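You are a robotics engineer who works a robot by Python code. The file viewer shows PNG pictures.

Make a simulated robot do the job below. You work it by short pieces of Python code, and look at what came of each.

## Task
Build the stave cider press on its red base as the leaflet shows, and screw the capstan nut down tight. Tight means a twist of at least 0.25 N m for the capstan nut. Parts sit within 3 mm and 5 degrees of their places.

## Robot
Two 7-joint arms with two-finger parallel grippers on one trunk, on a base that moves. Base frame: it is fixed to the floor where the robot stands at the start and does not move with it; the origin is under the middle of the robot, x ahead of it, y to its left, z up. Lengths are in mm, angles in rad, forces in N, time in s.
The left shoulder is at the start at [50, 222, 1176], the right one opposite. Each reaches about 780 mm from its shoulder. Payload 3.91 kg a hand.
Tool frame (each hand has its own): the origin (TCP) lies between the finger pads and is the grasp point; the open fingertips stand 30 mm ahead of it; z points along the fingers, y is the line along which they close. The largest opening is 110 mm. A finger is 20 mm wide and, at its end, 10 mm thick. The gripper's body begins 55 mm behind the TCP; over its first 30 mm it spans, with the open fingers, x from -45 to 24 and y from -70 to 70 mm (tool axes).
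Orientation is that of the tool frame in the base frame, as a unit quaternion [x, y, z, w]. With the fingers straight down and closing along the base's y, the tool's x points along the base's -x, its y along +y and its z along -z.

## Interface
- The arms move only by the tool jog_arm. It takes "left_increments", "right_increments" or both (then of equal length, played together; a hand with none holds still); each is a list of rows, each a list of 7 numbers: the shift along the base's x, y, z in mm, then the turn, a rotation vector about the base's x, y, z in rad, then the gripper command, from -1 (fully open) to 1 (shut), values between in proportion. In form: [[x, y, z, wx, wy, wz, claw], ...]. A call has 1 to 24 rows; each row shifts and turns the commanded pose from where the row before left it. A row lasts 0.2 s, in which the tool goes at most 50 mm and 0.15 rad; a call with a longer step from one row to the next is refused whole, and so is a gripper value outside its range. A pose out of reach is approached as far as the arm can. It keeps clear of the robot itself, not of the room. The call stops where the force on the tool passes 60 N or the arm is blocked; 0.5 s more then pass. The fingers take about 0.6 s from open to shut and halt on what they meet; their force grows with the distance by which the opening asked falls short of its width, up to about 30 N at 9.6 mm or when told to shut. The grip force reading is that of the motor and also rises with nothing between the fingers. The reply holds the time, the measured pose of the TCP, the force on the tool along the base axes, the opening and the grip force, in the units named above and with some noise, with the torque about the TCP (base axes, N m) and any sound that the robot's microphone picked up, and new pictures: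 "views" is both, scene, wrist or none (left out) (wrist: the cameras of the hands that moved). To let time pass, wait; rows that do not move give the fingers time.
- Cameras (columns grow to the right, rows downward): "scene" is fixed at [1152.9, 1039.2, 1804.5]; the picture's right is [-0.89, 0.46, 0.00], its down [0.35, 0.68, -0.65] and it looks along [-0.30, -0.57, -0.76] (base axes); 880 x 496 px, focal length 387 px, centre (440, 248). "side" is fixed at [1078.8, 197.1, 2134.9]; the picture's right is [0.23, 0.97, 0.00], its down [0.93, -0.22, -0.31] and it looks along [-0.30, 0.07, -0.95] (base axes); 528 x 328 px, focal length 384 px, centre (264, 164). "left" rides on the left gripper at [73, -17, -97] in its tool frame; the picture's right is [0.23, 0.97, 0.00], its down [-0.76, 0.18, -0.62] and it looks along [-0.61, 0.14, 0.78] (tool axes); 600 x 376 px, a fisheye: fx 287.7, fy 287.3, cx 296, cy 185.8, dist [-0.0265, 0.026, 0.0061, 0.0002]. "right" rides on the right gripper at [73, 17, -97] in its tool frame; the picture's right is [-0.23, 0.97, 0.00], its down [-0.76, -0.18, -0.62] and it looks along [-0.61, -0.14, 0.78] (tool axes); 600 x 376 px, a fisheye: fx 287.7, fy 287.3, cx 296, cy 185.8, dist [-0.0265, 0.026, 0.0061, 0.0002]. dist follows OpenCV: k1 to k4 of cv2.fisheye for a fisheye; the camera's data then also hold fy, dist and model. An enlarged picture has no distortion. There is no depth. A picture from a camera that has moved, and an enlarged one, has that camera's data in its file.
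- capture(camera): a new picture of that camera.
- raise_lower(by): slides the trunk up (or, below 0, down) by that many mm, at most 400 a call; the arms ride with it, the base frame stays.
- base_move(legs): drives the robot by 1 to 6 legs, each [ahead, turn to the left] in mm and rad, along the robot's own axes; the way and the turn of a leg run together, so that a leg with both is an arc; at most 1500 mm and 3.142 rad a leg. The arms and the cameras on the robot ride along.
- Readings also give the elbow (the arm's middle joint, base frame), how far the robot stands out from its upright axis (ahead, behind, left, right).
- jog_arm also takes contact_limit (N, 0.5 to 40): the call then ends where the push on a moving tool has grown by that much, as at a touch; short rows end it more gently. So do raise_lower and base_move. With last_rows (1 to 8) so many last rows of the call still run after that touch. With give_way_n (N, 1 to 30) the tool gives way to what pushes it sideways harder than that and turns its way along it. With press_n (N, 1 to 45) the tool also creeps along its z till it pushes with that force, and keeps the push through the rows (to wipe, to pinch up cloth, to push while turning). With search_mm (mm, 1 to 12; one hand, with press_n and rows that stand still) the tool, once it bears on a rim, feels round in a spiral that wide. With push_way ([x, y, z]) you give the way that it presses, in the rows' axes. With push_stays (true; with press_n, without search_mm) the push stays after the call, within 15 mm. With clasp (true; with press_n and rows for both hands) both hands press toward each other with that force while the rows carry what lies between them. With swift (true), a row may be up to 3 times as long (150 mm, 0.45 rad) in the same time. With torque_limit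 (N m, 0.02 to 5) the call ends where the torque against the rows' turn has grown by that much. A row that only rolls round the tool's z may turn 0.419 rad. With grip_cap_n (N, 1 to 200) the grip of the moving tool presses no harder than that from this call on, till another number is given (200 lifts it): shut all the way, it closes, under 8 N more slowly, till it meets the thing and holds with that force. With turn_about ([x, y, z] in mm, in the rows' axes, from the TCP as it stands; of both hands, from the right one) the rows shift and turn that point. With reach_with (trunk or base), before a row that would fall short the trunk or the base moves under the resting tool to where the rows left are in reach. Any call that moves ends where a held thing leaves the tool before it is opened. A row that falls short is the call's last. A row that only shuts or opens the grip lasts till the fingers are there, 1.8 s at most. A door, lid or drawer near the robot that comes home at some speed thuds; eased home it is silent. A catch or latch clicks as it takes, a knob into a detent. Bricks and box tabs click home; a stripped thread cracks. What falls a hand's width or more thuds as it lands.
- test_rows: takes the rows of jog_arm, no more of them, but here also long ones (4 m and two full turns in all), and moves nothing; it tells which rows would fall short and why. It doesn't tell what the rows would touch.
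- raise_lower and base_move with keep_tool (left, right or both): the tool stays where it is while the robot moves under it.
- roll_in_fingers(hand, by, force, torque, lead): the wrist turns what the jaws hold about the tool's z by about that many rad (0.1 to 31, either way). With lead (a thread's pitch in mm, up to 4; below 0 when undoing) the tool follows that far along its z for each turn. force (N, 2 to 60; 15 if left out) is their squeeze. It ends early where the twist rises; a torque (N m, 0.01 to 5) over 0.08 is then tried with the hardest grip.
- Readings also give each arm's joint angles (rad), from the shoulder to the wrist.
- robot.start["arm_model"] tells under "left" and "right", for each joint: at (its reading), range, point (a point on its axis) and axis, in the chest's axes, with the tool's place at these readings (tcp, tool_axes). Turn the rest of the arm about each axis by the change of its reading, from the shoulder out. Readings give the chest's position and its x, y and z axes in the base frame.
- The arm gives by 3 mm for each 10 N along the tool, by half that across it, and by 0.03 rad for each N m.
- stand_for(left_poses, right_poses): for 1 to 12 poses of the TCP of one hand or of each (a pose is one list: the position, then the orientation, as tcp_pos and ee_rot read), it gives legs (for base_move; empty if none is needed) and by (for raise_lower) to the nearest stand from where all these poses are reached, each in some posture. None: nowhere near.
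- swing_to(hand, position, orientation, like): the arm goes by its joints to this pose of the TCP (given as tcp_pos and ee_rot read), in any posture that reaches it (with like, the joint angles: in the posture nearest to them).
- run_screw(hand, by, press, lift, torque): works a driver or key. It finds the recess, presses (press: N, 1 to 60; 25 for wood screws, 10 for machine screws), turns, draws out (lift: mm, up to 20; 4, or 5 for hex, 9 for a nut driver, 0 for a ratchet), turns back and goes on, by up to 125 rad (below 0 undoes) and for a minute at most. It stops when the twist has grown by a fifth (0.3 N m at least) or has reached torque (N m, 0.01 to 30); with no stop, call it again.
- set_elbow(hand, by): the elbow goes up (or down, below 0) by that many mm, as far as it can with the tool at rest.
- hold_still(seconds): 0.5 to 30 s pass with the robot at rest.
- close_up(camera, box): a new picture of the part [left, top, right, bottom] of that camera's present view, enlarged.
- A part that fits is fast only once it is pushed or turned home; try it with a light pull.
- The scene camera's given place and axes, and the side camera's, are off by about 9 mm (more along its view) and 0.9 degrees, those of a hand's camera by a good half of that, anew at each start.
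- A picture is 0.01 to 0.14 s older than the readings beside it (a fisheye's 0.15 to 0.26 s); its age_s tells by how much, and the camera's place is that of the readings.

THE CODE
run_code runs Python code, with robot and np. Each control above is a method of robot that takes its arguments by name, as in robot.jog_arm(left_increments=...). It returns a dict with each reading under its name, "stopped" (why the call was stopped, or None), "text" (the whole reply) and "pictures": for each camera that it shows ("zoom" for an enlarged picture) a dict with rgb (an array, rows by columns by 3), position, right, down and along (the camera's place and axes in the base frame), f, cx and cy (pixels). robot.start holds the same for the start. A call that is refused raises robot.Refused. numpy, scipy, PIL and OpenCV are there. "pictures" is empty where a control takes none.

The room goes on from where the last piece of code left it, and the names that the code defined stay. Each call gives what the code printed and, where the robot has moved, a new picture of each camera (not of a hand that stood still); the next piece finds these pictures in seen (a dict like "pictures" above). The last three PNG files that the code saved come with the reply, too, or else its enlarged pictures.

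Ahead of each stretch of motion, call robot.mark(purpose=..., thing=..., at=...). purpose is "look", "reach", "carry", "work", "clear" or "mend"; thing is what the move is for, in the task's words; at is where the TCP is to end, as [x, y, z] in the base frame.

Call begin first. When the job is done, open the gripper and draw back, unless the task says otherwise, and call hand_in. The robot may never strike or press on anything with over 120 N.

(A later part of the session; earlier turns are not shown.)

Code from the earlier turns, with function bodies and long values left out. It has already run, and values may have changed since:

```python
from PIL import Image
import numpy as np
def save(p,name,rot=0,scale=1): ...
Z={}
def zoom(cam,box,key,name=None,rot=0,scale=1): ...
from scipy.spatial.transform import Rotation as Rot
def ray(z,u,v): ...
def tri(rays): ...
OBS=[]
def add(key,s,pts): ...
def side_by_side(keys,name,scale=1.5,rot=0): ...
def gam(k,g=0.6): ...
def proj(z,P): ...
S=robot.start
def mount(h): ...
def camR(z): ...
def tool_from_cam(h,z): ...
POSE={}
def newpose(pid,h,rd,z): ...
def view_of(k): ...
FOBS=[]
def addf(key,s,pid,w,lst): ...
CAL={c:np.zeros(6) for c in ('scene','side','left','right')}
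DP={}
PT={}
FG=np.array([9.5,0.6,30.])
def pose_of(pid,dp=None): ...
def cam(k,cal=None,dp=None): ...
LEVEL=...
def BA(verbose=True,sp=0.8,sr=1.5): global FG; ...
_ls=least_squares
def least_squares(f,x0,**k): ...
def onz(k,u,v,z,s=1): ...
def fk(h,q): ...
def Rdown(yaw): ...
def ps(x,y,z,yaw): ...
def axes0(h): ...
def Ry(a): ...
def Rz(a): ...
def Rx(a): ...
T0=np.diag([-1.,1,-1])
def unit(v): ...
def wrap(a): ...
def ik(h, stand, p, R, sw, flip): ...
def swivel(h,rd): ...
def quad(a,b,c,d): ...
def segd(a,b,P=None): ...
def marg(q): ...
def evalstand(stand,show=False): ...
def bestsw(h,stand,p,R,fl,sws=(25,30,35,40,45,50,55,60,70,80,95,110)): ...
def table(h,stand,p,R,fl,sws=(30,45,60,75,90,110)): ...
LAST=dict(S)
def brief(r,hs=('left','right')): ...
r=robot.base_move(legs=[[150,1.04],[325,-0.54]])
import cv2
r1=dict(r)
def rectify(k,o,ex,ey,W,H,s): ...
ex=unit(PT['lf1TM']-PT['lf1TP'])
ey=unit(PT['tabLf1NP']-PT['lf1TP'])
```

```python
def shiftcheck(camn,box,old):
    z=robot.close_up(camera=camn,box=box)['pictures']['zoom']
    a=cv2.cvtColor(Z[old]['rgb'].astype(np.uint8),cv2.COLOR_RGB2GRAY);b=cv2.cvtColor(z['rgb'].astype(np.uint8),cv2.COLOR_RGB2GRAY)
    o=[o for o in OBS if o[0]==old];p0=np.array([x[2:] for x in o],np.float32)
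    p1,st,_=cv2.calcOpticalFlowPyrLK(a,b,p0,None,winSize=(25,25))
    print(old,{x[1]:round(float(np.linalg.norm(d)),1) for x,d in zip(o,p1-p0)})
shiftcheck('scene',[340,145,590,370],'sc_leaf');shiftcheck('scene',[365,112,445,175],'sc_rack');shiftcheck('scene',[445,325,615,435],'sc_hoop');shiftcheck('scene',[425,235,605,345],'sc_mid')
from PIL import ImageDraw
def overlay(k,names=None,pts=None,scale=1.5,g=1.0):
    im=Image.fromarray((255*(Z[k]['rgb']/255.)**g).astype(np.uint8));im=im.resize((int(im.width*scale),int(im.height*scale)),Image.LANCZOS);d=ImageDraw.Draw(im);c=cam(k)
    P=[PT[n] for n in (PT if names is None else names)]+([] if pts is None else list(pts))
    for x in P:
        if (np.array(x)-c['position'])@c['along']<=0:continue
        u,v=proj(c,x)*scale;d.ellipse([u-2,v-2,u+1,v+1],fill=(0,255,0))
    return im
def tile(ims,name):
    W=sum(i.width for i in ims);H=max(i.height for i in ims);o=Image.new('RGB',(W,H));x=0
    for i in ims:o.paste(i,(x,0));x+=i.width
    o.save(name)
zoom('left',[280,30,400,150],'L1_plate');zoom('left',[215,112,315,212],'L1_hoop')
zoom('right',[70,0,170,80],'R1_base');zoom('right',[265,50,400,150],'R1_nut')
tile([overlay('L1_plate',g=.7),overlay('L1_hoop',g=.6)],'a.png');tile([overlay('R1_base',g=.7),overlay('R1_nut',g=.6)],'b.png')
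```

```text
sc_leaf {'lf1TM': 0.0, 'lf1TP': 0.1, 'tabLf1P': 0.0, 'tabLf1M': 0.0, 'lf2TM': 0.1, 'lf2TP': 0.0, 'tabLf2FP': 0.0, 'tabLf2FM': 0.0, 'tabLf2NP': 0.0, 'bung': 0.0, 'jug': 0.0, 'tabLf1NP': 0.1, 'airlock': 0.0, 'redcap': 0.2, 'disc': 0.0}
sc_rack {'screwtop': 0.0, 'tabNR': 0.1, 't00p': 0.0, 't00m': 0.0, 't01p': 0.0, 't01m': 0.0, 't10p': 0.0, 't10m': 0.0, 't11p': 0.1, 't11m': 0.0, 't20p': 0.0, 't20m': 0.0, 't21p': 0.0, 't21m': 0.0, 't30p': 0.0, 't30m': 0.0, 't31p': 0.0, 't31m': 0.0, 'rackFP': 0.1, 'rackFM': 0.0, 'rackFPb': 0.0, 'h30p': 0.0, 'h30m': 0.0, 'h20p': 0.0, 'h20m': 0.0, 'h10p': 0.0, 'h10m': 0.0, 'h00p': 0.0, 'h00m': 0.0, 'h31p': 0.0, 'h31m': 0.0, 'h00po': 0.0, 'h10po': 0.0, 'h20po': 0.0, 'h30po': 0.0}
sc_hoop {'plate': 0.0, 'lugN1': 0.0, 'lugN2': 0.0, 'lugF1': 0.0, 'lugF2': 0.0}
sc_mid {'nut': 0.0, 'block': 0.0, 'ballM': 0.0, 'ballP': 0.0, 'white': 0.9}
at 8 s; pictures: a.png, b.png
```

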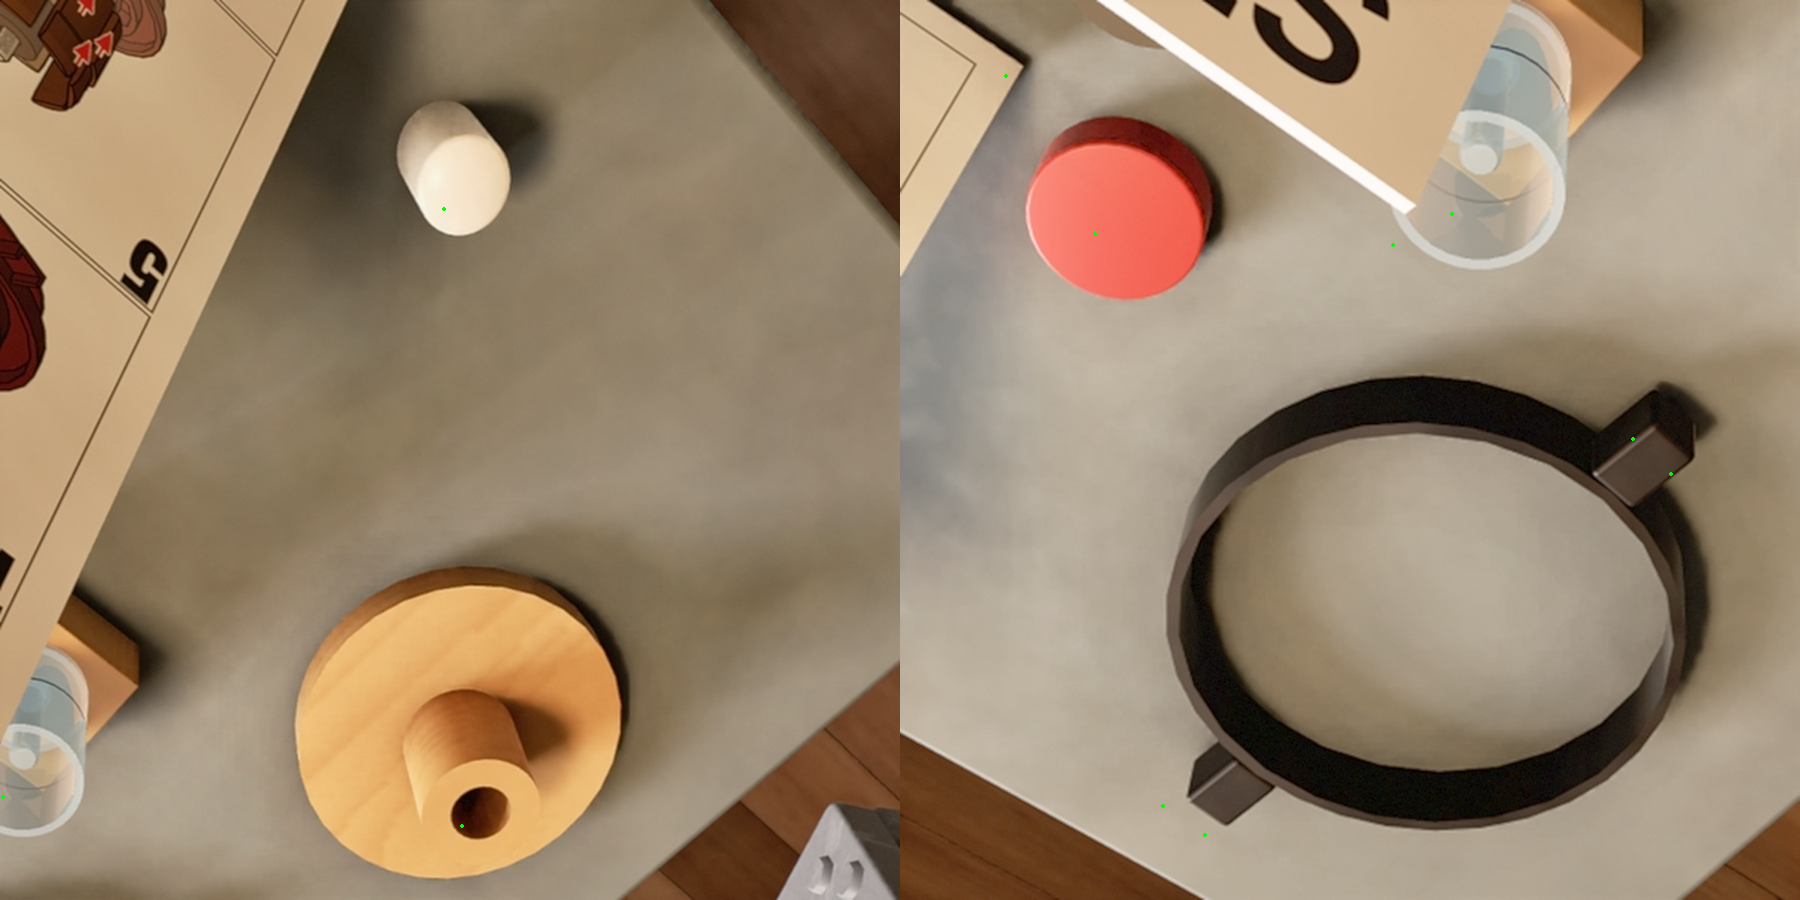

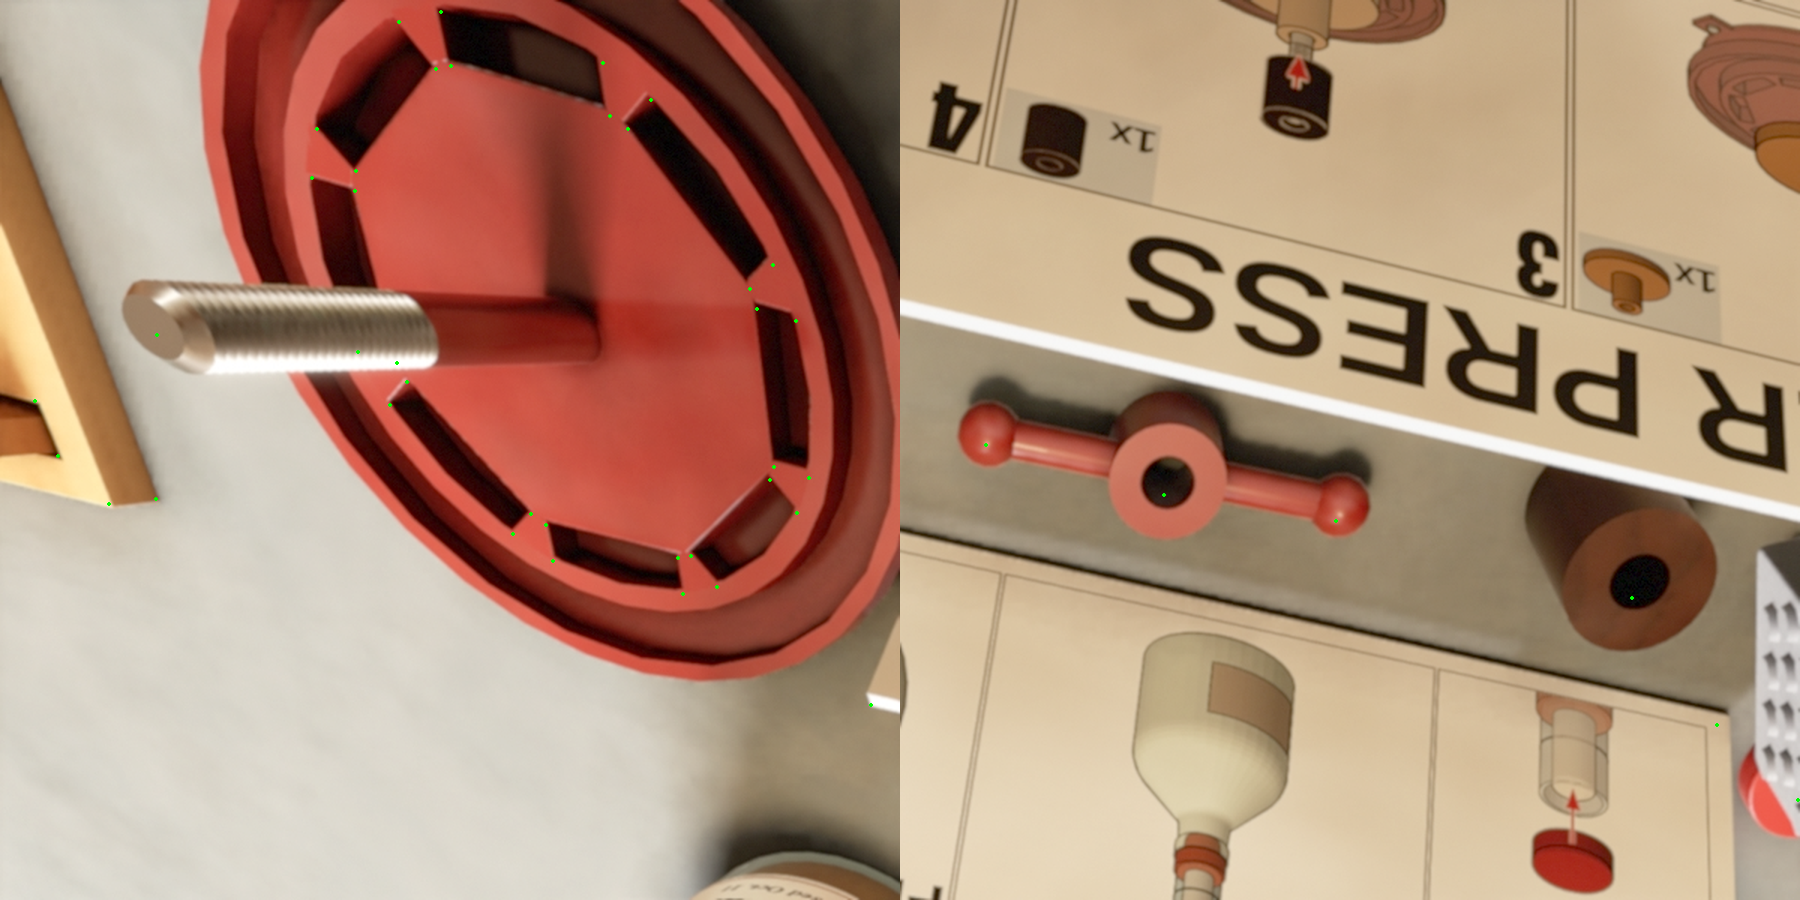

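```python
add('L1_plate',1.5,{'white':(463.5,185),'plate':(480.5,812.5)})
add('L1_hoop',1.5,{'redcap':(216,220),'tabLf2NP':(125,66),'lf1TP':(511,213),'lugN1':(756,423),'lugN2':(794,457),'lugF1':(287,796),'lugF2':(326,825)})
add('R1_nut',1.5,{'nut':(268,481.5),'block':(740,581),'ballM':(88,434),'ballP':(440,506),'tabLf2NP':(828,713)})
add('R1_base',1.5,{'screwtop':(153,327),'rackFP':(110,505),'rackFPb':(157,499),'h30p':(60,455),'h30po':(36,401),'s4ib':(447,61),'s4oa':(597,55),'s4ia':(605,108),'s3ib':(622,120),'s3ob':(644,92),'s3oa':(768,255),'s3ia':(746,280),
's2ib':(754,300),'s2ob':(792,311),'s2ia':(773,458),'s2oa':(808,468),'s1ob':(796,505),'s1oa':(716,580),'s1ia':(688,550),'s0ib':(678,552),'s0ob':(682,588),'s0ia':(545,520),'s0oa':(552,556),'s7ib':(528,509),'s7ob':(511,529),'s7ia':(405,378),'s7oa':(388,402),'s6oa':(311,175),'s5ob':(316,127),'s5ib':(355,168)})
OBS[:]=[o for o in OBS if o[1]!='airlock']
def zoomat(camn,P,half,key):
    k0={'scene':'sc0','side':'sd0'}[camn];u,v=proj(cam(k0),P);h=half;asp=880/496 if camn=='scene' else 528/328
    W,H=(880,496) if camn=='scene' else (528,328)
    u=np.clip(u,h*asp,W-h*asp);v=np.clip(v,h,H-h)
    return zoom(camn,[u-h*asp,v-h,u+h*asp,v+h],key)
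def tips(pid,w):
    p,R=pose_of(pid);return [p+R@np.array([sx*FG[0],sy*(w/2+FG[1]),FG[2]]) for sx in(-1,1) for sy in(-1,1)]
zoomat('scene',POSE['L1'][1],41,'sc_L1');zoomat('scene',POSE['R1'][1],41,'sc_R1');zoomat('side',POSE['L1'][1],32,'sd_L1');zoomat('side',POSE['R1'][1],32,'sd_R1')
overlay('sc_L1',[],tips('L1',110),2).save('a.png');overlay('sc_R1',[],tips('R1',110),2).save('b.png');tile([overlay('sd_L1',[],tips('L1',110),2),overlay('sd_R1',[],tips('R1',110),1.5)],'c.png')
```

```text
at 8 s; pictures: a.png, b.png, c.png
```

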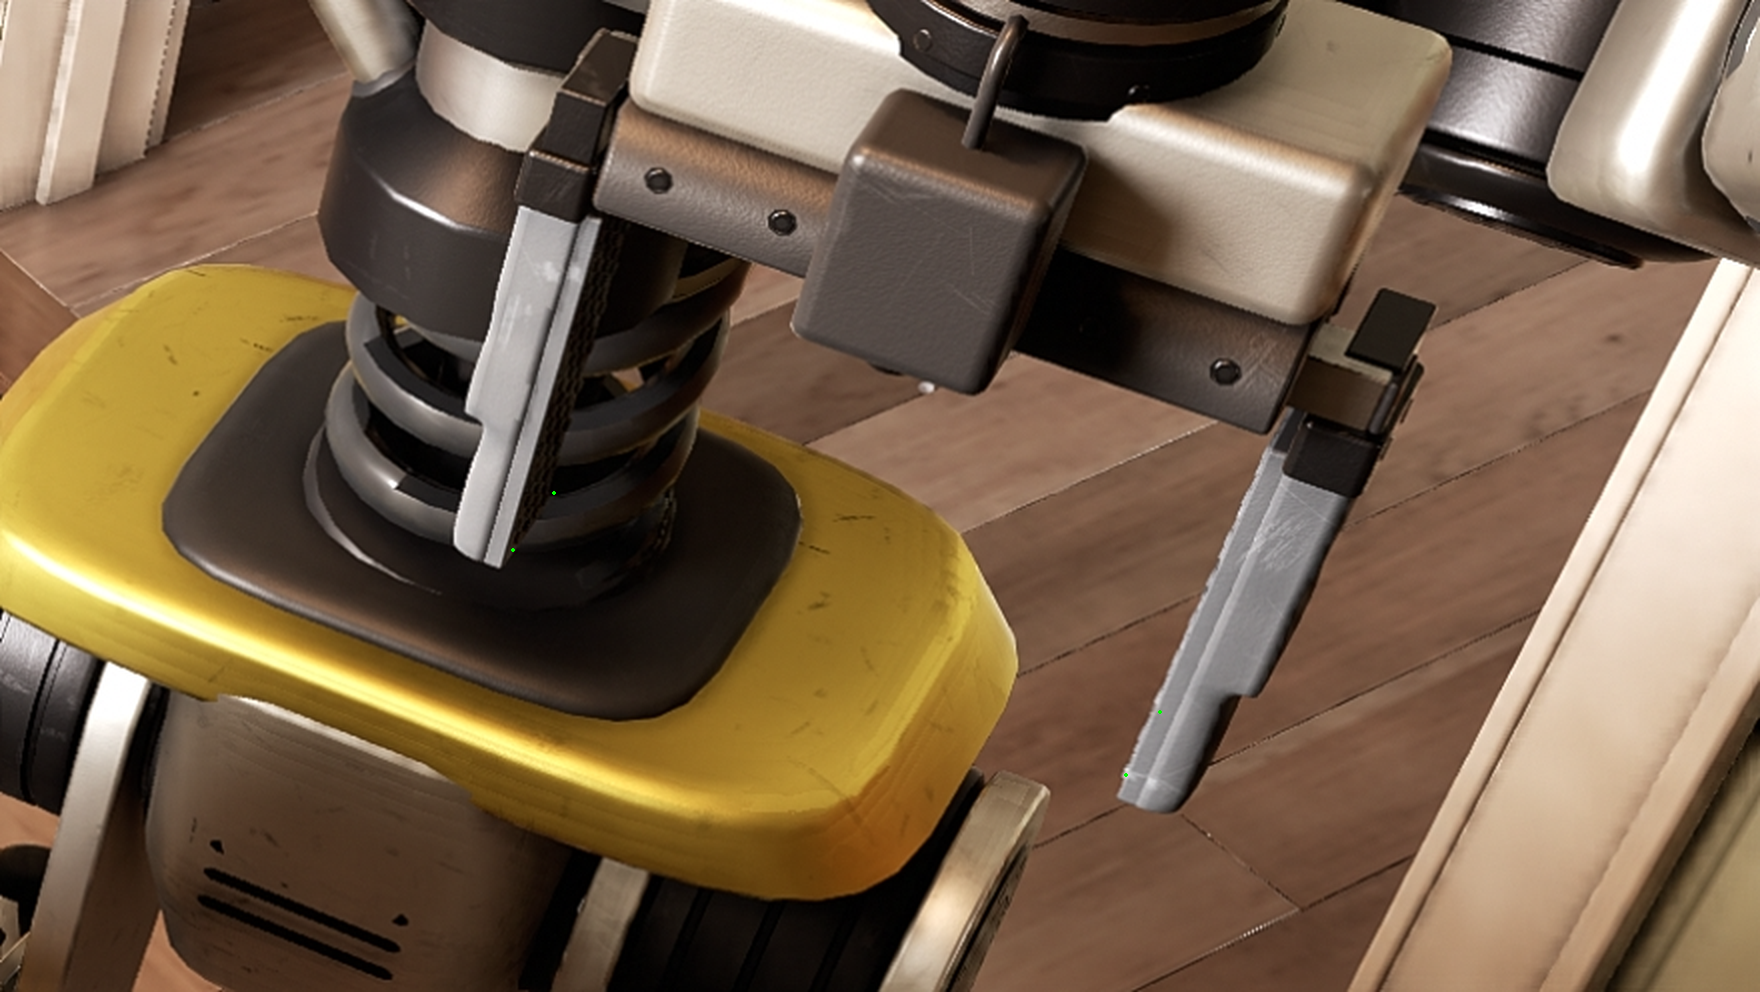

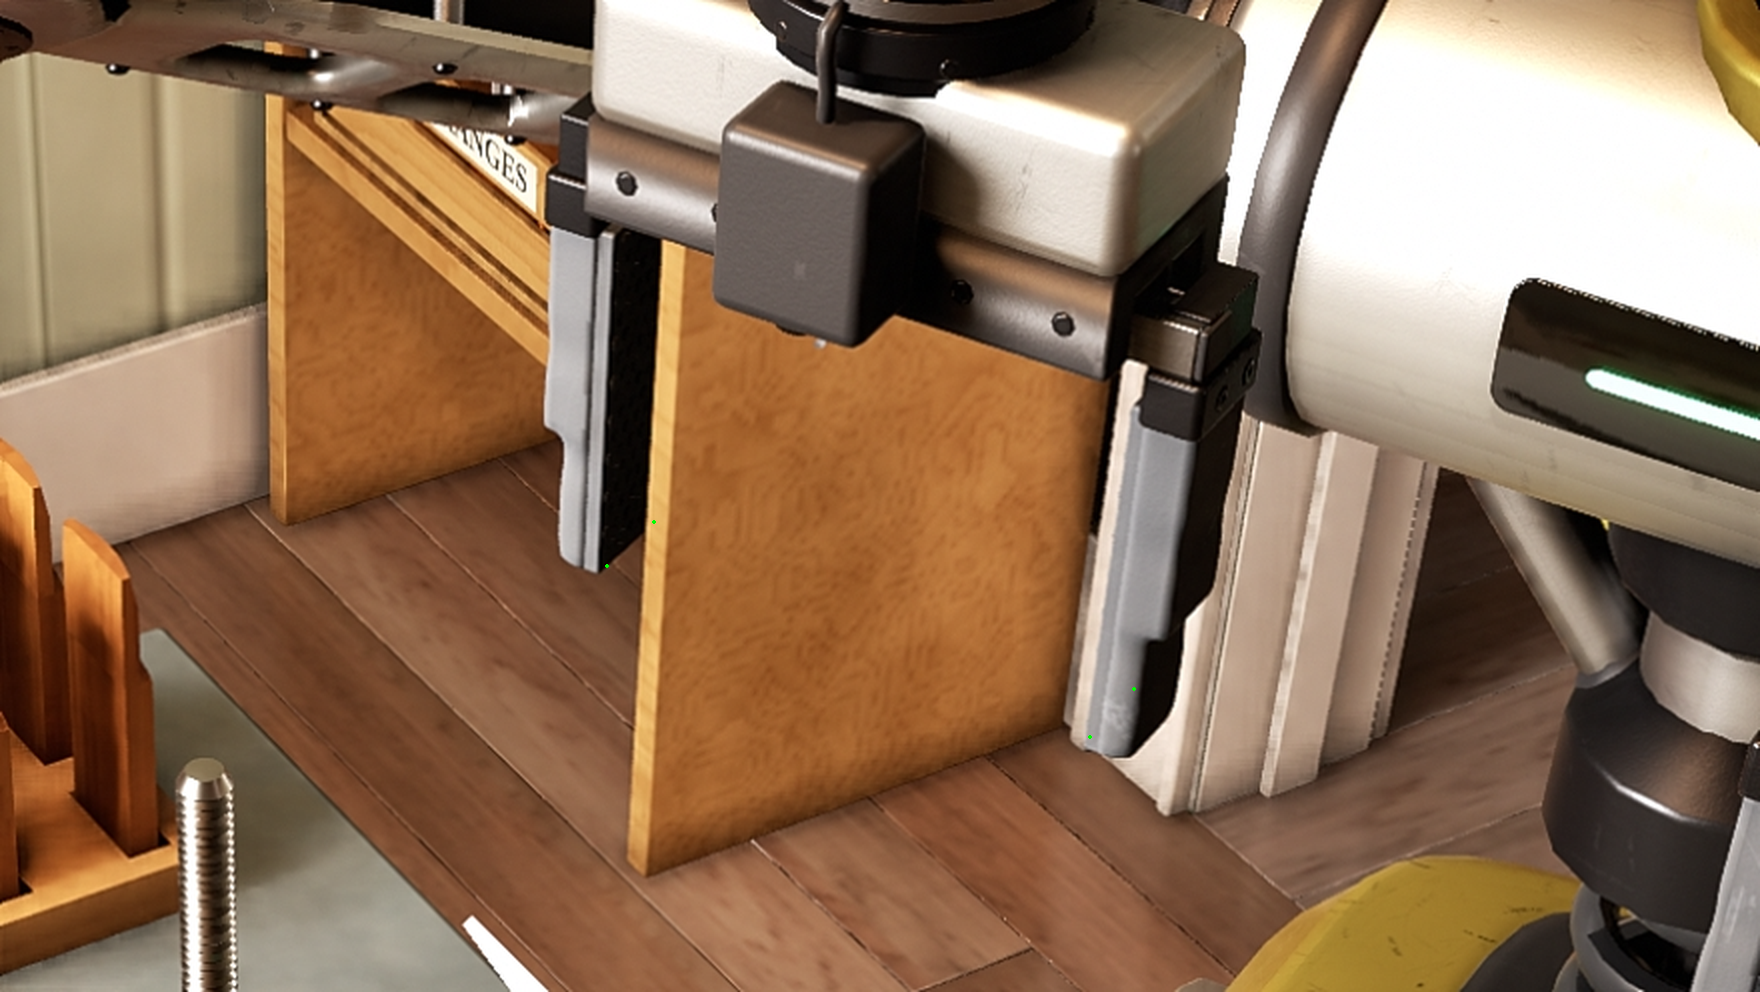

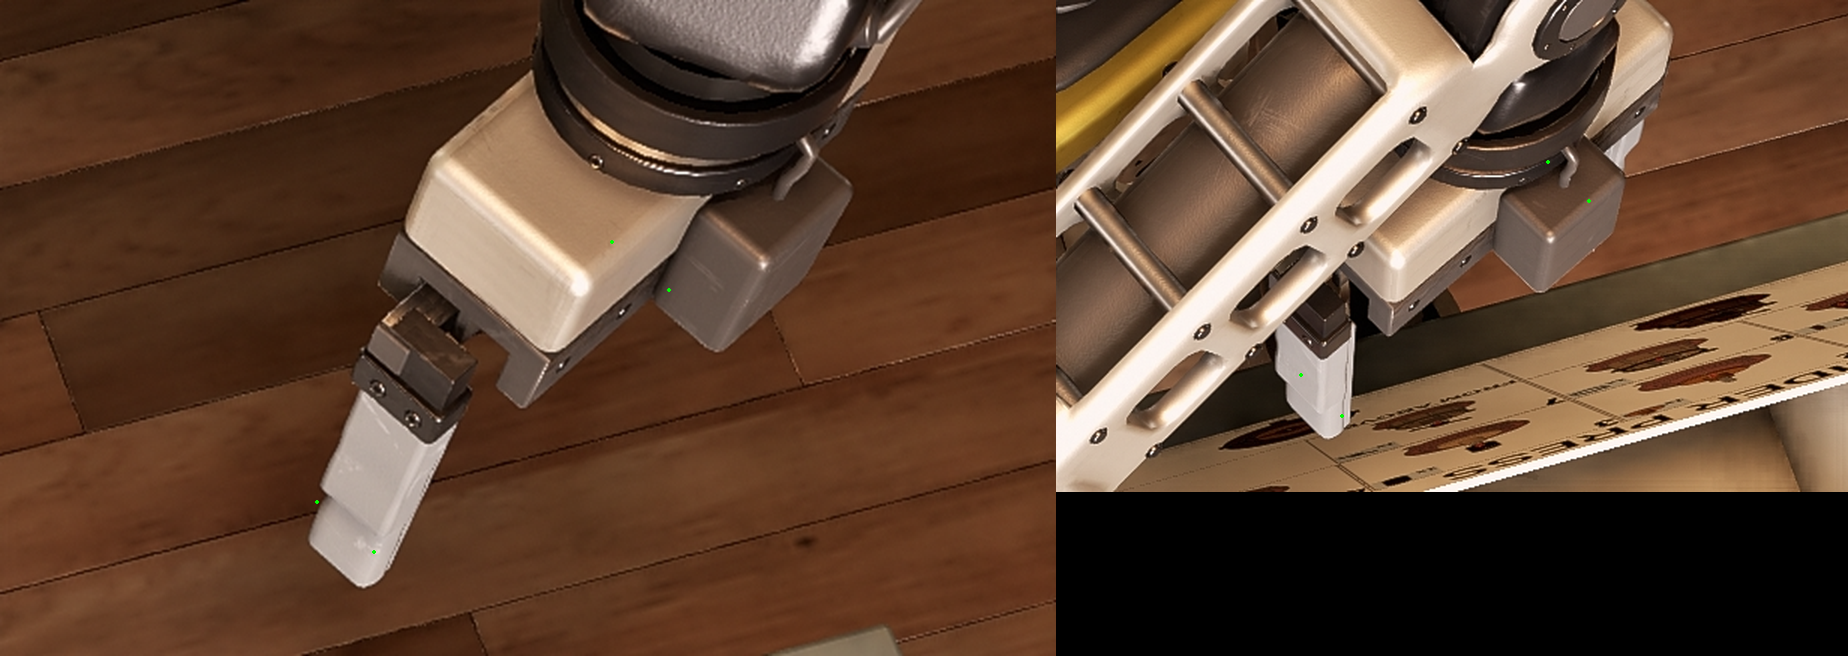

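```python
addf('sc_L1',2,'L1',110,[(-1,-1,502,569),(-1,1,1117,798)]);addf('sc_R1',2,'R1',110,[(-1,-1,598,574),(-1,1,1083,748)]);addf('sd_L1',2,'L1',110,[(-1,-1,386,574)])
BA()
for n in ['screwtop','t00p','t31m','nut','block','plate','lugN1','lugN2','lugF1','lugF2','lf1TM','lf1TP','tabNR','s0ia']:print(n,PT[n])
```

```text
scene [-6.35  0.2  -8.7  -2.04 -3.99 15.39] +- [1.4  1.36 1.44 0.76 1.03 0.98]
side [-10.15   8.37  -9.74  -2.9  -13.41   5.71] +- [1.67 1.5  1.63 1.14 1.43 1.01]
left [-10.02   4.49   3.29   4.67  -7.71   2.51] +- [0.26 0.25 0.51 1.39 1.59 1.11]
right [ 0.18  2.09  3.75  2.08 -4.08  2.26] +- [0.26 0.25 0.49 1.29 1.4  1.13]
L0 [ 0.29 -0.14  0.46  0.77  0.58  3.5 ]
R0 [-0.96 -0.39  0.89  0.35  0.46  2.62]
L1 [ 0.85 -0.09 -1.09 -1.22 -2.03 -2.1 ]
R1 [ 0.03  0.5  -0.02 -0.04 -0.82 -3.32]
fg [ 9.74  0.78 29.87] {'sd_base': 0.51, 'L0_base': 0.47, 'R0_base': 0.39, 'sc_base': 0.5, 'sc_rack': 0.35, 'sd_rack': 0.38, 'R0_rack': 0.32, 'sd_nut': 0.22, 'sc_mid': 0.33, 'sd_plate': 0.13, 'sc_hoop': 0.38, 'sd_hoop': 0.62, 'sc_base2': 0.5, 'sc_leaf': 0.23, 'sd_leaf': 0.38, 'L1_plate': 0.26, 'L1_hoop': 0.26, 'R1_nut': 0.25, 'R1_base': 0.42} fing [0.49 1.73 0.42 1.1  0.12 0.37 0.21 0.45 0.95 1.05 1.55 1.25 0.9  1.08 0.8  1.1  0.52 0.81 1.98]
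sd screwtop [0.59 0.68 0.78]
screwtop [ 686.81   52.71 1037.84]
t00p [ 621.08 -147.37  963.43]
t31m [ 782.24 -237.52  963.25]
nut [790.03 407.46 868.68]
block [768.63 549.12 896.2 ]
plate [661.55 817.1  900.96]
lugN1 [786.56 795.63 858.41]
lugN2 [787.47 809.75 858.43]
lugF1 [969.48 785.4  857.2 ]
lugF2 [970.21 800.27 857.84]
lf1TM [ 695.86  222.27 1103.06]
lf1TP [ 668.65  642.55 1101.51]
tabNR [ 543.49 -289.61  840.13]
s0ia [743.55  34.73 885.8 ]
at 8 s; pictures: none, as the robot has not moved
```

```python
EPOCH={'L0':0,'R0':0,'L1':1,'R1':1};CUR=1;EO={0:np.zeros(3),1:np.zeros(3)};EC=np.array([330.,275,0])
_newpose=newpose
def newpose(pid,h,rd,z):
    EPOCH[pid]=CUR;return _newpose(pid,h,rd,z)
def pose_of(pid,dp=None):
    dp=DP if dp is None else dp
    h,p,R=POSE[pid];d=dp.get(pid,np.zeros(6));e=dp.get(('E',EPOCH[pid]),np.zeros(3)) if EPOCH[pid]!=CUR else np.zeros(3)
    B=Rz(e[2]/1000)
    return EC+B@(p+d[:3]-EC)+np.r_[e[:2],0],B@Rot.from_rotvec(d[3:]/1000).as_matrix()@R
def BA(verbose=True,sp=0.7,sr=1.3):
    global FG
    from collections import Counter
    cnt=Counter(o[1] for o in OBS);names=[n for n in cnt if cnt[n]>1]
    obs=[o for o in OBS if cnt[o[1]]>1];keys=list(dict.fromkeys([o[0] for o in obs]+[f[0] for f in FOBS]))
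    pids=[p for p in POSE if any(view_of(k)[1]==p for k in keys) or any(f[1]==p for f in FOBS)];cs=list(CAL)
    eps=sorted(set(EPOCH[p] for p in pids)-{CUR})
    cc={k:cam(k) for k in keys}
    X0=np.array([tri([ray(cc[o[0]],o[2],o[3]) for o in obs if o[1]==n])[0] for n in names])
    idx={n:i for i,n in enumerate(names)}
    byk={k:(np.array([idx[o[1]] for o in obs if o[0]==k],int),np.array([o[2:] for o in obs if o[0]==k]).reshape(-1,2)) for k in keys}
    lv=[[idx[n] for n in names if f(n)] for f in LEVEL]
    x0=np.concatenate([np.concatenate([CAL[c] for c in cs]),np.concatenate([DP.get(p,np.zeros(6)) for p in pids]),np.concatenate([DP.get(('E',e),np.zeros(3)) for e in eps]),FG,X0.ravel()])
    n0=24+6*len(pids);n1=n0+3*len(eps)
    def un(x):
        dp={p:x[24+6*i:30+6*i] for i,p in enumerate(pids)};dp.update({('E',e):x[n0+3*i:n0+3*i+3] for i,e in enumerate(eps)})
        return {c:x[6*i:6*i+6] for i,c in enumerate(cs)},dp,x[n1:n1+3],x[n1+3:].reshape(-1,3)
    cache={}
    def res(x,split=False):
        cal,dp,fg,X=un(x);kk=x[:n1+3].tobytes();r=[]
        if cache.get('k')!=kk:
            C={k:cam(k,cal,dp) for k in keys};rf=[]
            for k,pid,sx,sy,w,u,v in FOBS:
                p,R=pose_of(pid,dp);rf.append((proj(C[k],p+R@np.array([sx*fg[0],sy*(w/2+fg[1]),fg[2]]))-(u,v))/(1.0 if k[0]=='s' else 2.0))
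            cache.update(k=kk,C=C,rf=rf)
        C,rf=cache['C'],cache['rf']
        for k in keys:
            ii,uv=byk[k];e=((proj(C[k],X[ii])-uv)/0.7).ravel()
            r.append(e if split else e/(1+(e/3)**2)**0.25)
        if split:return dict(zip(keys,r)),np.array(rf)
        r+=rf
        for c in cs: r.append(cal[c]/(np.array([9,9,7,10,10,15]) if c[0]=='s' else np.array([4,4,4,6,6,6])))
        for p in pids:r.append(dp[p]/np.array([sp,sp,sp,sr,sr,sr]))
        for e in eps:r.append(dp['E',e]/np.array([10,10,20]))
        r.append((fg-[9.5,0.6,30])/[0.7,0.4,0.4])
        for l in lv:
            if len(l)>1:r.append((X[l,2]-X[l,2].mean())/(0.3 if len(l)>6 else 1.0))
        return np.concatenate(r)
    s=_ls(res,x0,max_nfev=10,ftol=1e-5)
    cal,dp,fg,X=un(s.x);CAL.update(cal);DP.update(dp);FG=fg;PT.update({n:X[i] for n,i in idx.items()})
    if verbose:
        cov=np.linalg.pinv(s.jac.T@s.jac);sd=np.sqrt(np.diag(cov));sc,sdp,_,sX=un(sd)
        for c in cs:print(c,CAL[c],'+-',sc[c])
        for p in dp:print(p,DP[p])
        a,rf=res(s.x,True);print('fg',fg,{k:round(float(np.sqrt(np.mean(v**2))*0.7),2) for k,v in a.items() if len(v)},'fing',np.abs(rf).max(1))
        print('screwtop',PT['screwtop'],'sd',sX[idx['screwtop']])
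BA()
for n in ['screwtop','t00p','t31m','nut','block','plate','lugN1','lugN2','lugF1','lugF2','lf1TM','lf1TP','tabNR','s0ia']:print(n,PT[n])
def dist(k,a,b,z,s):return round(float(np.linalg.norm(onz(k,*a,z,s)-onz(k,*b,z,s))),1)
zp=PT['plate'][2]
print('boss',dist('sd_plate',(607,304),(731,304),zp,2),'hole',dist('sd_plate',(637,304),(699,304),zp,2),'disc',dist('sd_plate',(436,370),(784,370),852,2))
zb=PT['block'][2];print('block',dist('sd_nut',(692,199),(857,199),zb,2),'hole',dist('sd_nut',(741,199),(807,199),zb,2))
zn=PT['nut'][2];print('nut',dist('sd_nut',(226,405),(355,405),zn,2),'hole',dist('sd_nut',(260,405),(320,405),zn,2),'ball',dist('sd_nut',(65,471),(131,471),859,2))
print('screw',dist('sd_base',(423,212),(473,212),1034,2),'flat',dist('sd_base',(429,206),(463,206),1037,2))
```

```text
scene [-6.4   3.46 -6.9  -1.83 -3.24 18.63] +- [1.72 1.62 1.69 0.75 1.05 1.39]
side [ -7.23   7.87  -6.68  -2.3  -12.49   8.91] +- [1.98 1.65 2.29 1.15 1.47 1.38]
left [-9.77  4.31  2.97  3.79 -8.22  2.29] +- [0.28 0.25 0.55 1.35 1.5  1.16]
right [ 0.37  2.05  3.35  1.49 -3.77  2.14] +- [0.28 0.25 0.54 1.23 1.31 1.21]
L0 [ 0.88  0.33  0.11  0.92 -0.11  1.24]
R0 [-0.89 -0.35  0.65  0.45  0.1  -0.44]
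L1 [-0.09 -0.05 -0.83 -1.13 -1.05 -0.18]
R1 [ 0.18  0.01  0.2  -0.32 -0.44 -0.34]
('E', 0) [-2.8  -4.    7.35]
fg [ 9.77  0.95 29.89] {'sd_base': 0.51, 'L0_base': 0.45, 'R0_base': 0.39, 'sc_base': 0.42, 'sc_rack': 0.37, 'sd_rack': 0.37, 'R0_rack': 0.3, 'sd_nut': 0.22, 'sc_mid': 0.4, 'sd_plate': 0.22, 'sc_hoop': 0.33, 'sd_hoop': 0.64, 'sc_base2': 0.52, 'sc_leaf': 0.24, 'sd_leaf': 0.4, 'L1_plate': 0.38, 'L1_hoop': 0.22, 'R1_nut': 0.23, 'R1_base': 0.41} fing [0.57 1.61 0.39 1.   0.14 0.45 0.19 0.52 1.06 0.8  1.36 1.36 0.58 0.19 0.74 1.34 0.34 0.77 1.91]
screwtop [ 687.76   51.09 1037.07] sd [0.82 1.19 0.84]
screwtop [ 687.76   51.09 1037.07]
t00p [ 622.36 -150.01  962.34]
t31m [ 784.43 -239.84  962.14]
nut [790.07 407.53 867.37]
block [768.16 549.63 895.05]
plate [659.98 818.26 900.32]
lugN1 [785.42 797.12 857.4 ]
lugN2 [786.29 811.26 857.43]
lugF1 [968.99 787.36 855.97]
lugF2 [969.73 802.28 856.59]
lf1TM [ 696.31  221.22 1102.52]
lf1TP [ 667.72  643.03 1101.22]
tabNR [ 545.06 -292.96  838.68]
s0ia [744.63  33.28 884.45]
boss 36.0 hole 18.0 disc 104.6
block 46.1 hole 18.4
nut 36.3 hole 16.9 ball 18.6
screw 15.9 flat 10.8
at 8 s; pictures: none, as the robot has not moved
```

```python
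from scipy.spatial.transform import Slerp
def RT(yaw,tilt=0):return Rz(yaw)@Ry(-tilt)@T0
def claw(w):return float(np.clip(1-w/55,-1,1))
def meas(h,r):
    ps_=[np.array(r[h+'_tcp_pos'])];Rs=[Rot.from_quat(r[h+'_ee_rot'])]
    z=robot.capture(camera=h)['pictures'][h];p,R=tool_from_cam(h,z);ps_.append(p);Rs.append(Rot.from_matrix(R))
    return np.mean(ps_,0),Rot.concatenate(Rs).mean().as_matrix()
CMD={h:list(pose_of(p))+[110.] for h,p in(('left','L1'),('right','R1'))}
def dense(h,wps,blend=60):
    p0,R0,w0=CMD[h];W=[(p0,R0,w0)]
    for p,R,w in wps:W.append((np.array(p,float),W[-1][1] if R is None else R,W[-1][2] if w is None else w))
    P=np.array([w[0] for w in W]);n=len(W)-1;ts=np.linspace(0,n,n*200+1)
    X=np.stack([np.interp(ts,range(n+1),P[:,i]) for i in range(3)],1)
    bl=np.broadcast_to(blend,(max(n-1,1),))
    for i in range(1,n):
        la,lb=np.linalg.norm(P[i]-P[i-1]),np.linalg.norm(P[i+1]-P[i])
        if la<1e-6 or lb<1e-6 or bl[i-1]<=0:continue
        fa,fb=min(.5,bl[i-1]/la),min(.5,bl[i-1]/lb);A=P[i]+(P[i-1]-P[i])*fa;B=P[i]+(P[i+1]-P[i])*fb
        m=(ts>=i-fa)&(ts<=i+fb);u=np.interp(ts[m],[i-fa,i,i+fb],[0,.5,1])[:,None];X[m]=(1-u)**2*A+2*u*(1-u)*P[i]+u*u*B
    Rs=Slerp(range(n+1),Rot.from_matrix([w[1] for w in W]));return ts,X,Rs,np.interp(ts,range(n+1),[w[2] for w in W])
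def plan(h,wps,n=None,v=44,om=0.135,blend=60):
    ts,X,Rs,Wd=dense(h,wps,blend);RR=Rs(ts)
    ds=np.maximum(np.linalg.norm(np.diff(X,axis=0),axis=1)/v,(RR[1:]*RR[:-1].inv()).magnitude()/om)+1e-9;s=np.r_[0,np.cumsum(ds)]
    def prof(n):
        i=np.arange(n);return np.minimum(1,np.minimum((i+1)/2.5,(n-i-.3)/3))
    m=1
    while prof(m).sum()<s[-1]:m+=1
    n=max(m,n or 0);sk=np.r_[0,np.cumsum(prof(n))]/prof(n).sum()*s[-1];tk=np.clip(np.interp(sk,s,ts),0,ts[-1])
    Pk=np.stack([np.interp(tk,ts,X[:,i]) for i in range(3)],1);Rk=Rs(tk);wk=np.interp(tk,ts,Wd)
    rows=[list(map(float,np.r_[Pk[i+1]-Pk[i],(Rk[i+1]*Rk[i].inv()).as_rotvec(),claw(wk[i+1])])) for i in range(n)]
    return rows
def plan2(left=None,right=None,**k):
    W={h:w for h,w in(('left',left),('right',right)) if w is not None}
    n=max(len(plan(h,w,**k)) for h,w in W.items());k['n']=n
    return {h:plan(h,w,**k) for h,w in W.items()}
def test(rows):
    n=len(next(iter(rows.values())))
    if n>24:
        def mg(rs):return [list(map(float,np.r_[np.sum([x[:3] for x in rs[i:i+2]],0),(Rot.from_rotvec(rs[i+1][3:6])*Rot.from_rotvec(rs[i][3:6])).as_rotvec() if i+1<len(rs) else rs[i][3:6],rs[i][6]])) for i in range(0,len(rs),2)]
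        rows={h:mg(r) for h,r in rows.items()}
    t=robot.test_rows(**{h+'_increments':r for h,r in rows.items()})['text'];print(n,'rows:',t);return t.strip()=='every row is in reach'
ERR={}
def run(rows,quiet=False,resync=False,**k):
    n=len(next(iter(rows.values())))
    for i in range(0,n,24):
        r=robot.jog_arm(**{h+'_increments':x[i:i+24] for h,x in rows.items()},**k)
        for h,x in rows.items():
            for row in x[i:i+24]:CMD[h]=[CMD[h][0]+row[:3],Rot.from_rotvec(row[3:6]).as_matrix()@CMD[h][1],(1-row[6])*55]
        if r['stopped']:break
    if quiet and not r['stopped']:LAST.update({a:b for a,b in r.items() if a!='pictures'})
    else:brief(r,list(rows))
    for h in rows:
        p,R=meas(h,r);ERR[h]=(p-CMD[h][0],Rot.from_matrix(R@CMD[h][1].T).as_rotvec()*1000)
        if not quiet:print('  ',h,'meas-cmd',*ERR[h])
        if r['stopped'] or resync:CMD[h][0],CMD[h][1]=p,R
    return r
Rp=RT(0.25,np.radians(47));gp=np.r_[PT['plate'][:2],884]-16*Rp[:,2]
Rb=RT(0.8);gb=np.r_[PT['block'][:2],897]
rows=plan2(left=[((585,775,1170),RT(0.4,0.35),90),(gp-75*Rp[:,2],Rp,66)],right=[((780,548,1150),Rb,72)],blend=120)
if test(rows):
    robot.mark(purpose='reach',thing='pressing plate (left hand) and spacer block (right hand)',at=gp.round().tolist())
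    r=run(rows)
```

```text
12 rows: every row is in reach
t 10.9 stopped None | base [345.6, 281.8, 0.525] chest [342.1, 284.2, 1229.6]
  left [595.7 800.8 947.4] yaw 0.359 tilt(y,x) -0.788 0.262 F [-0.9, 0.2, 0.1] T [-0.03, 0.01, -0.04] w 66.3 gf 0.0
     q [1.377, 1.337, -1.895, 1.958, 0.571, -0.449, 0.983] elbow [203.9, 790.9, 1206.0] sw 74
  right [ 779.7  546.5 1150.7] yaw 0.799 tilt(y,x) 0.000 -0.004 F [0.7, 0.4, -0.5] T [0.0, 0.01, -0.03] w 72.1 gf 0.0
     q [1.833, 0.054, -1.616, 1.042, -1.328, 1.679, -2.421] elbow [745.9, 262.8, 1307.8] sw 81
  * left joints allow a turn about the tool's z of : [4.363, -2.269]
  * right joints allow a turn about the tool's z of : [5.585, -0.524]
  * stops so far : 1
   left meas-cmd [ 0.19 -0.67  0.98] [ 1.59 -0.64  0.14]
   right meas-cmd [-0.7  -0.99  0.82] [-3.43  0.67 -0.98]
at 11 s; pictures: scene, right, left, side
```

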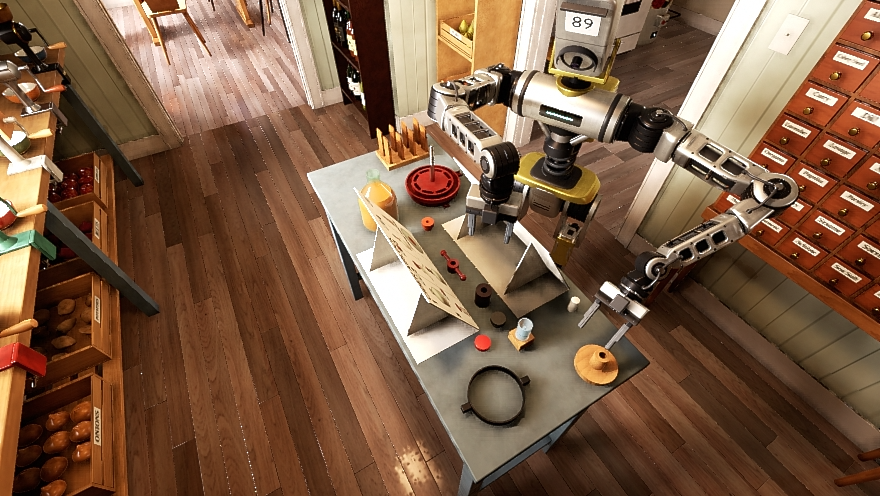

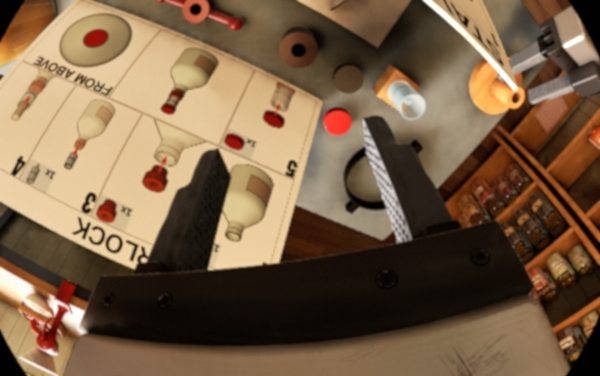

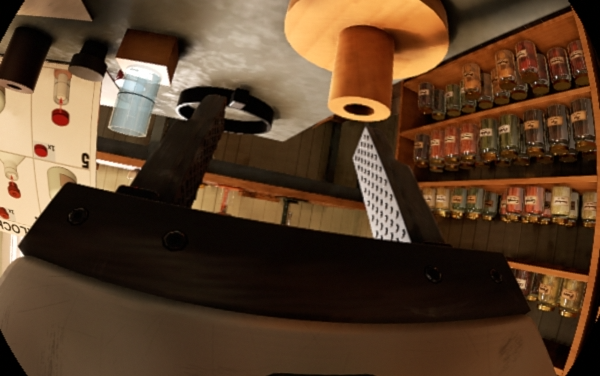

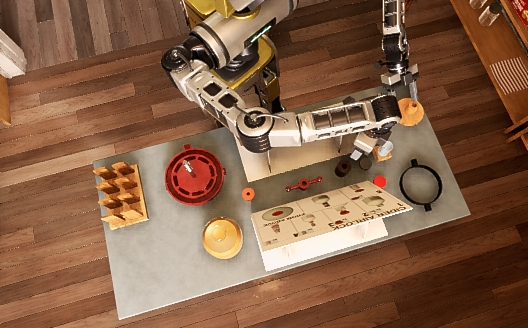

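```python
r2=dict(r);print(r['text'])
zoom('left',[275,0,455,140],'L2_plate');zoom('right',[260,15,380,145],'R2_block');zoom('right',[455,45,545,135],'R2_plate')
print(newpose('L2','left',r2,Z['L2_plate']),newpose('R2','right',r2,Z['R2_block']))
zoom('scene',[510,285,690,395],'sc_plate2')
tile([overlay('L2_plate',g=.8,scale=1),overlay('R2_block',g=.6,scale=1),overlay('R2_plate',g=.8,scale=1)],'a.png');overlay('sc_plate2',scale=2).save('b.png')
```

```text
t: 10.9
left_tcp_pos: [595.7, 800.8, 947.4]
left_ee_rot: [-0.114, 0.91, 0.051, 0.396]
left_contact_force: [-0.9, 0.2, 0.1]
left_ft_torque: [-0.03, 0.01, -0.04]
left_gripper_width: 66.3
left_finger_force: 0.0
left_joint angles: [1.377, 1.337, -1.895, 1.958, 0.571, -0.449, 0.983]
left_elbow: [203.9, 790.9, 1206.0]
right_tcp_pos: [779.7, 546.5, 1150.7]
right_ee_rot: [-0.389, 0.921, -0.002, -0.001]
right_contact_force: [0.7, 0.4, -0.5]
right_ft_torque: [0.0, 0.01, -0.03]
right_gripper_width: 72.1
right_finger_force: 0.0
right_joint angles: [1.833, 0.054, -1.616, 1.042, -1.328, 1.679, -2.421]
right_elbow: [745.9, 262.8, 1307.8]
left joints allow a turn about the tool's z of: [4.363, -2.269]
right joints allow a turn about the tool's z of: [5.585, -0.524]
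trunk travel left (down, up): [-472.0, 10.0]
robot x, y, heading: [345.6, 281.8, 0.525]
stands out: [558.0, 293.0, 572.0, 293.0]
chest position: [342.1, 284.2, 1229.6]
chest axes: [[0.8657, 0.5006, 0.0001], [-0.5006, 0.8657, 0.0], [-0.0001, -0.0001, 1.0]]
stops so far: 1
(array([ 0.24, -0.47,  0.81]), array([2.61, 0.2 , 0.09])) (array([ 0.88, -1.04, -0.36]), array([-2.44, -0.63,  0.64]))
at 11 s; pictures: a.png, b.png
```

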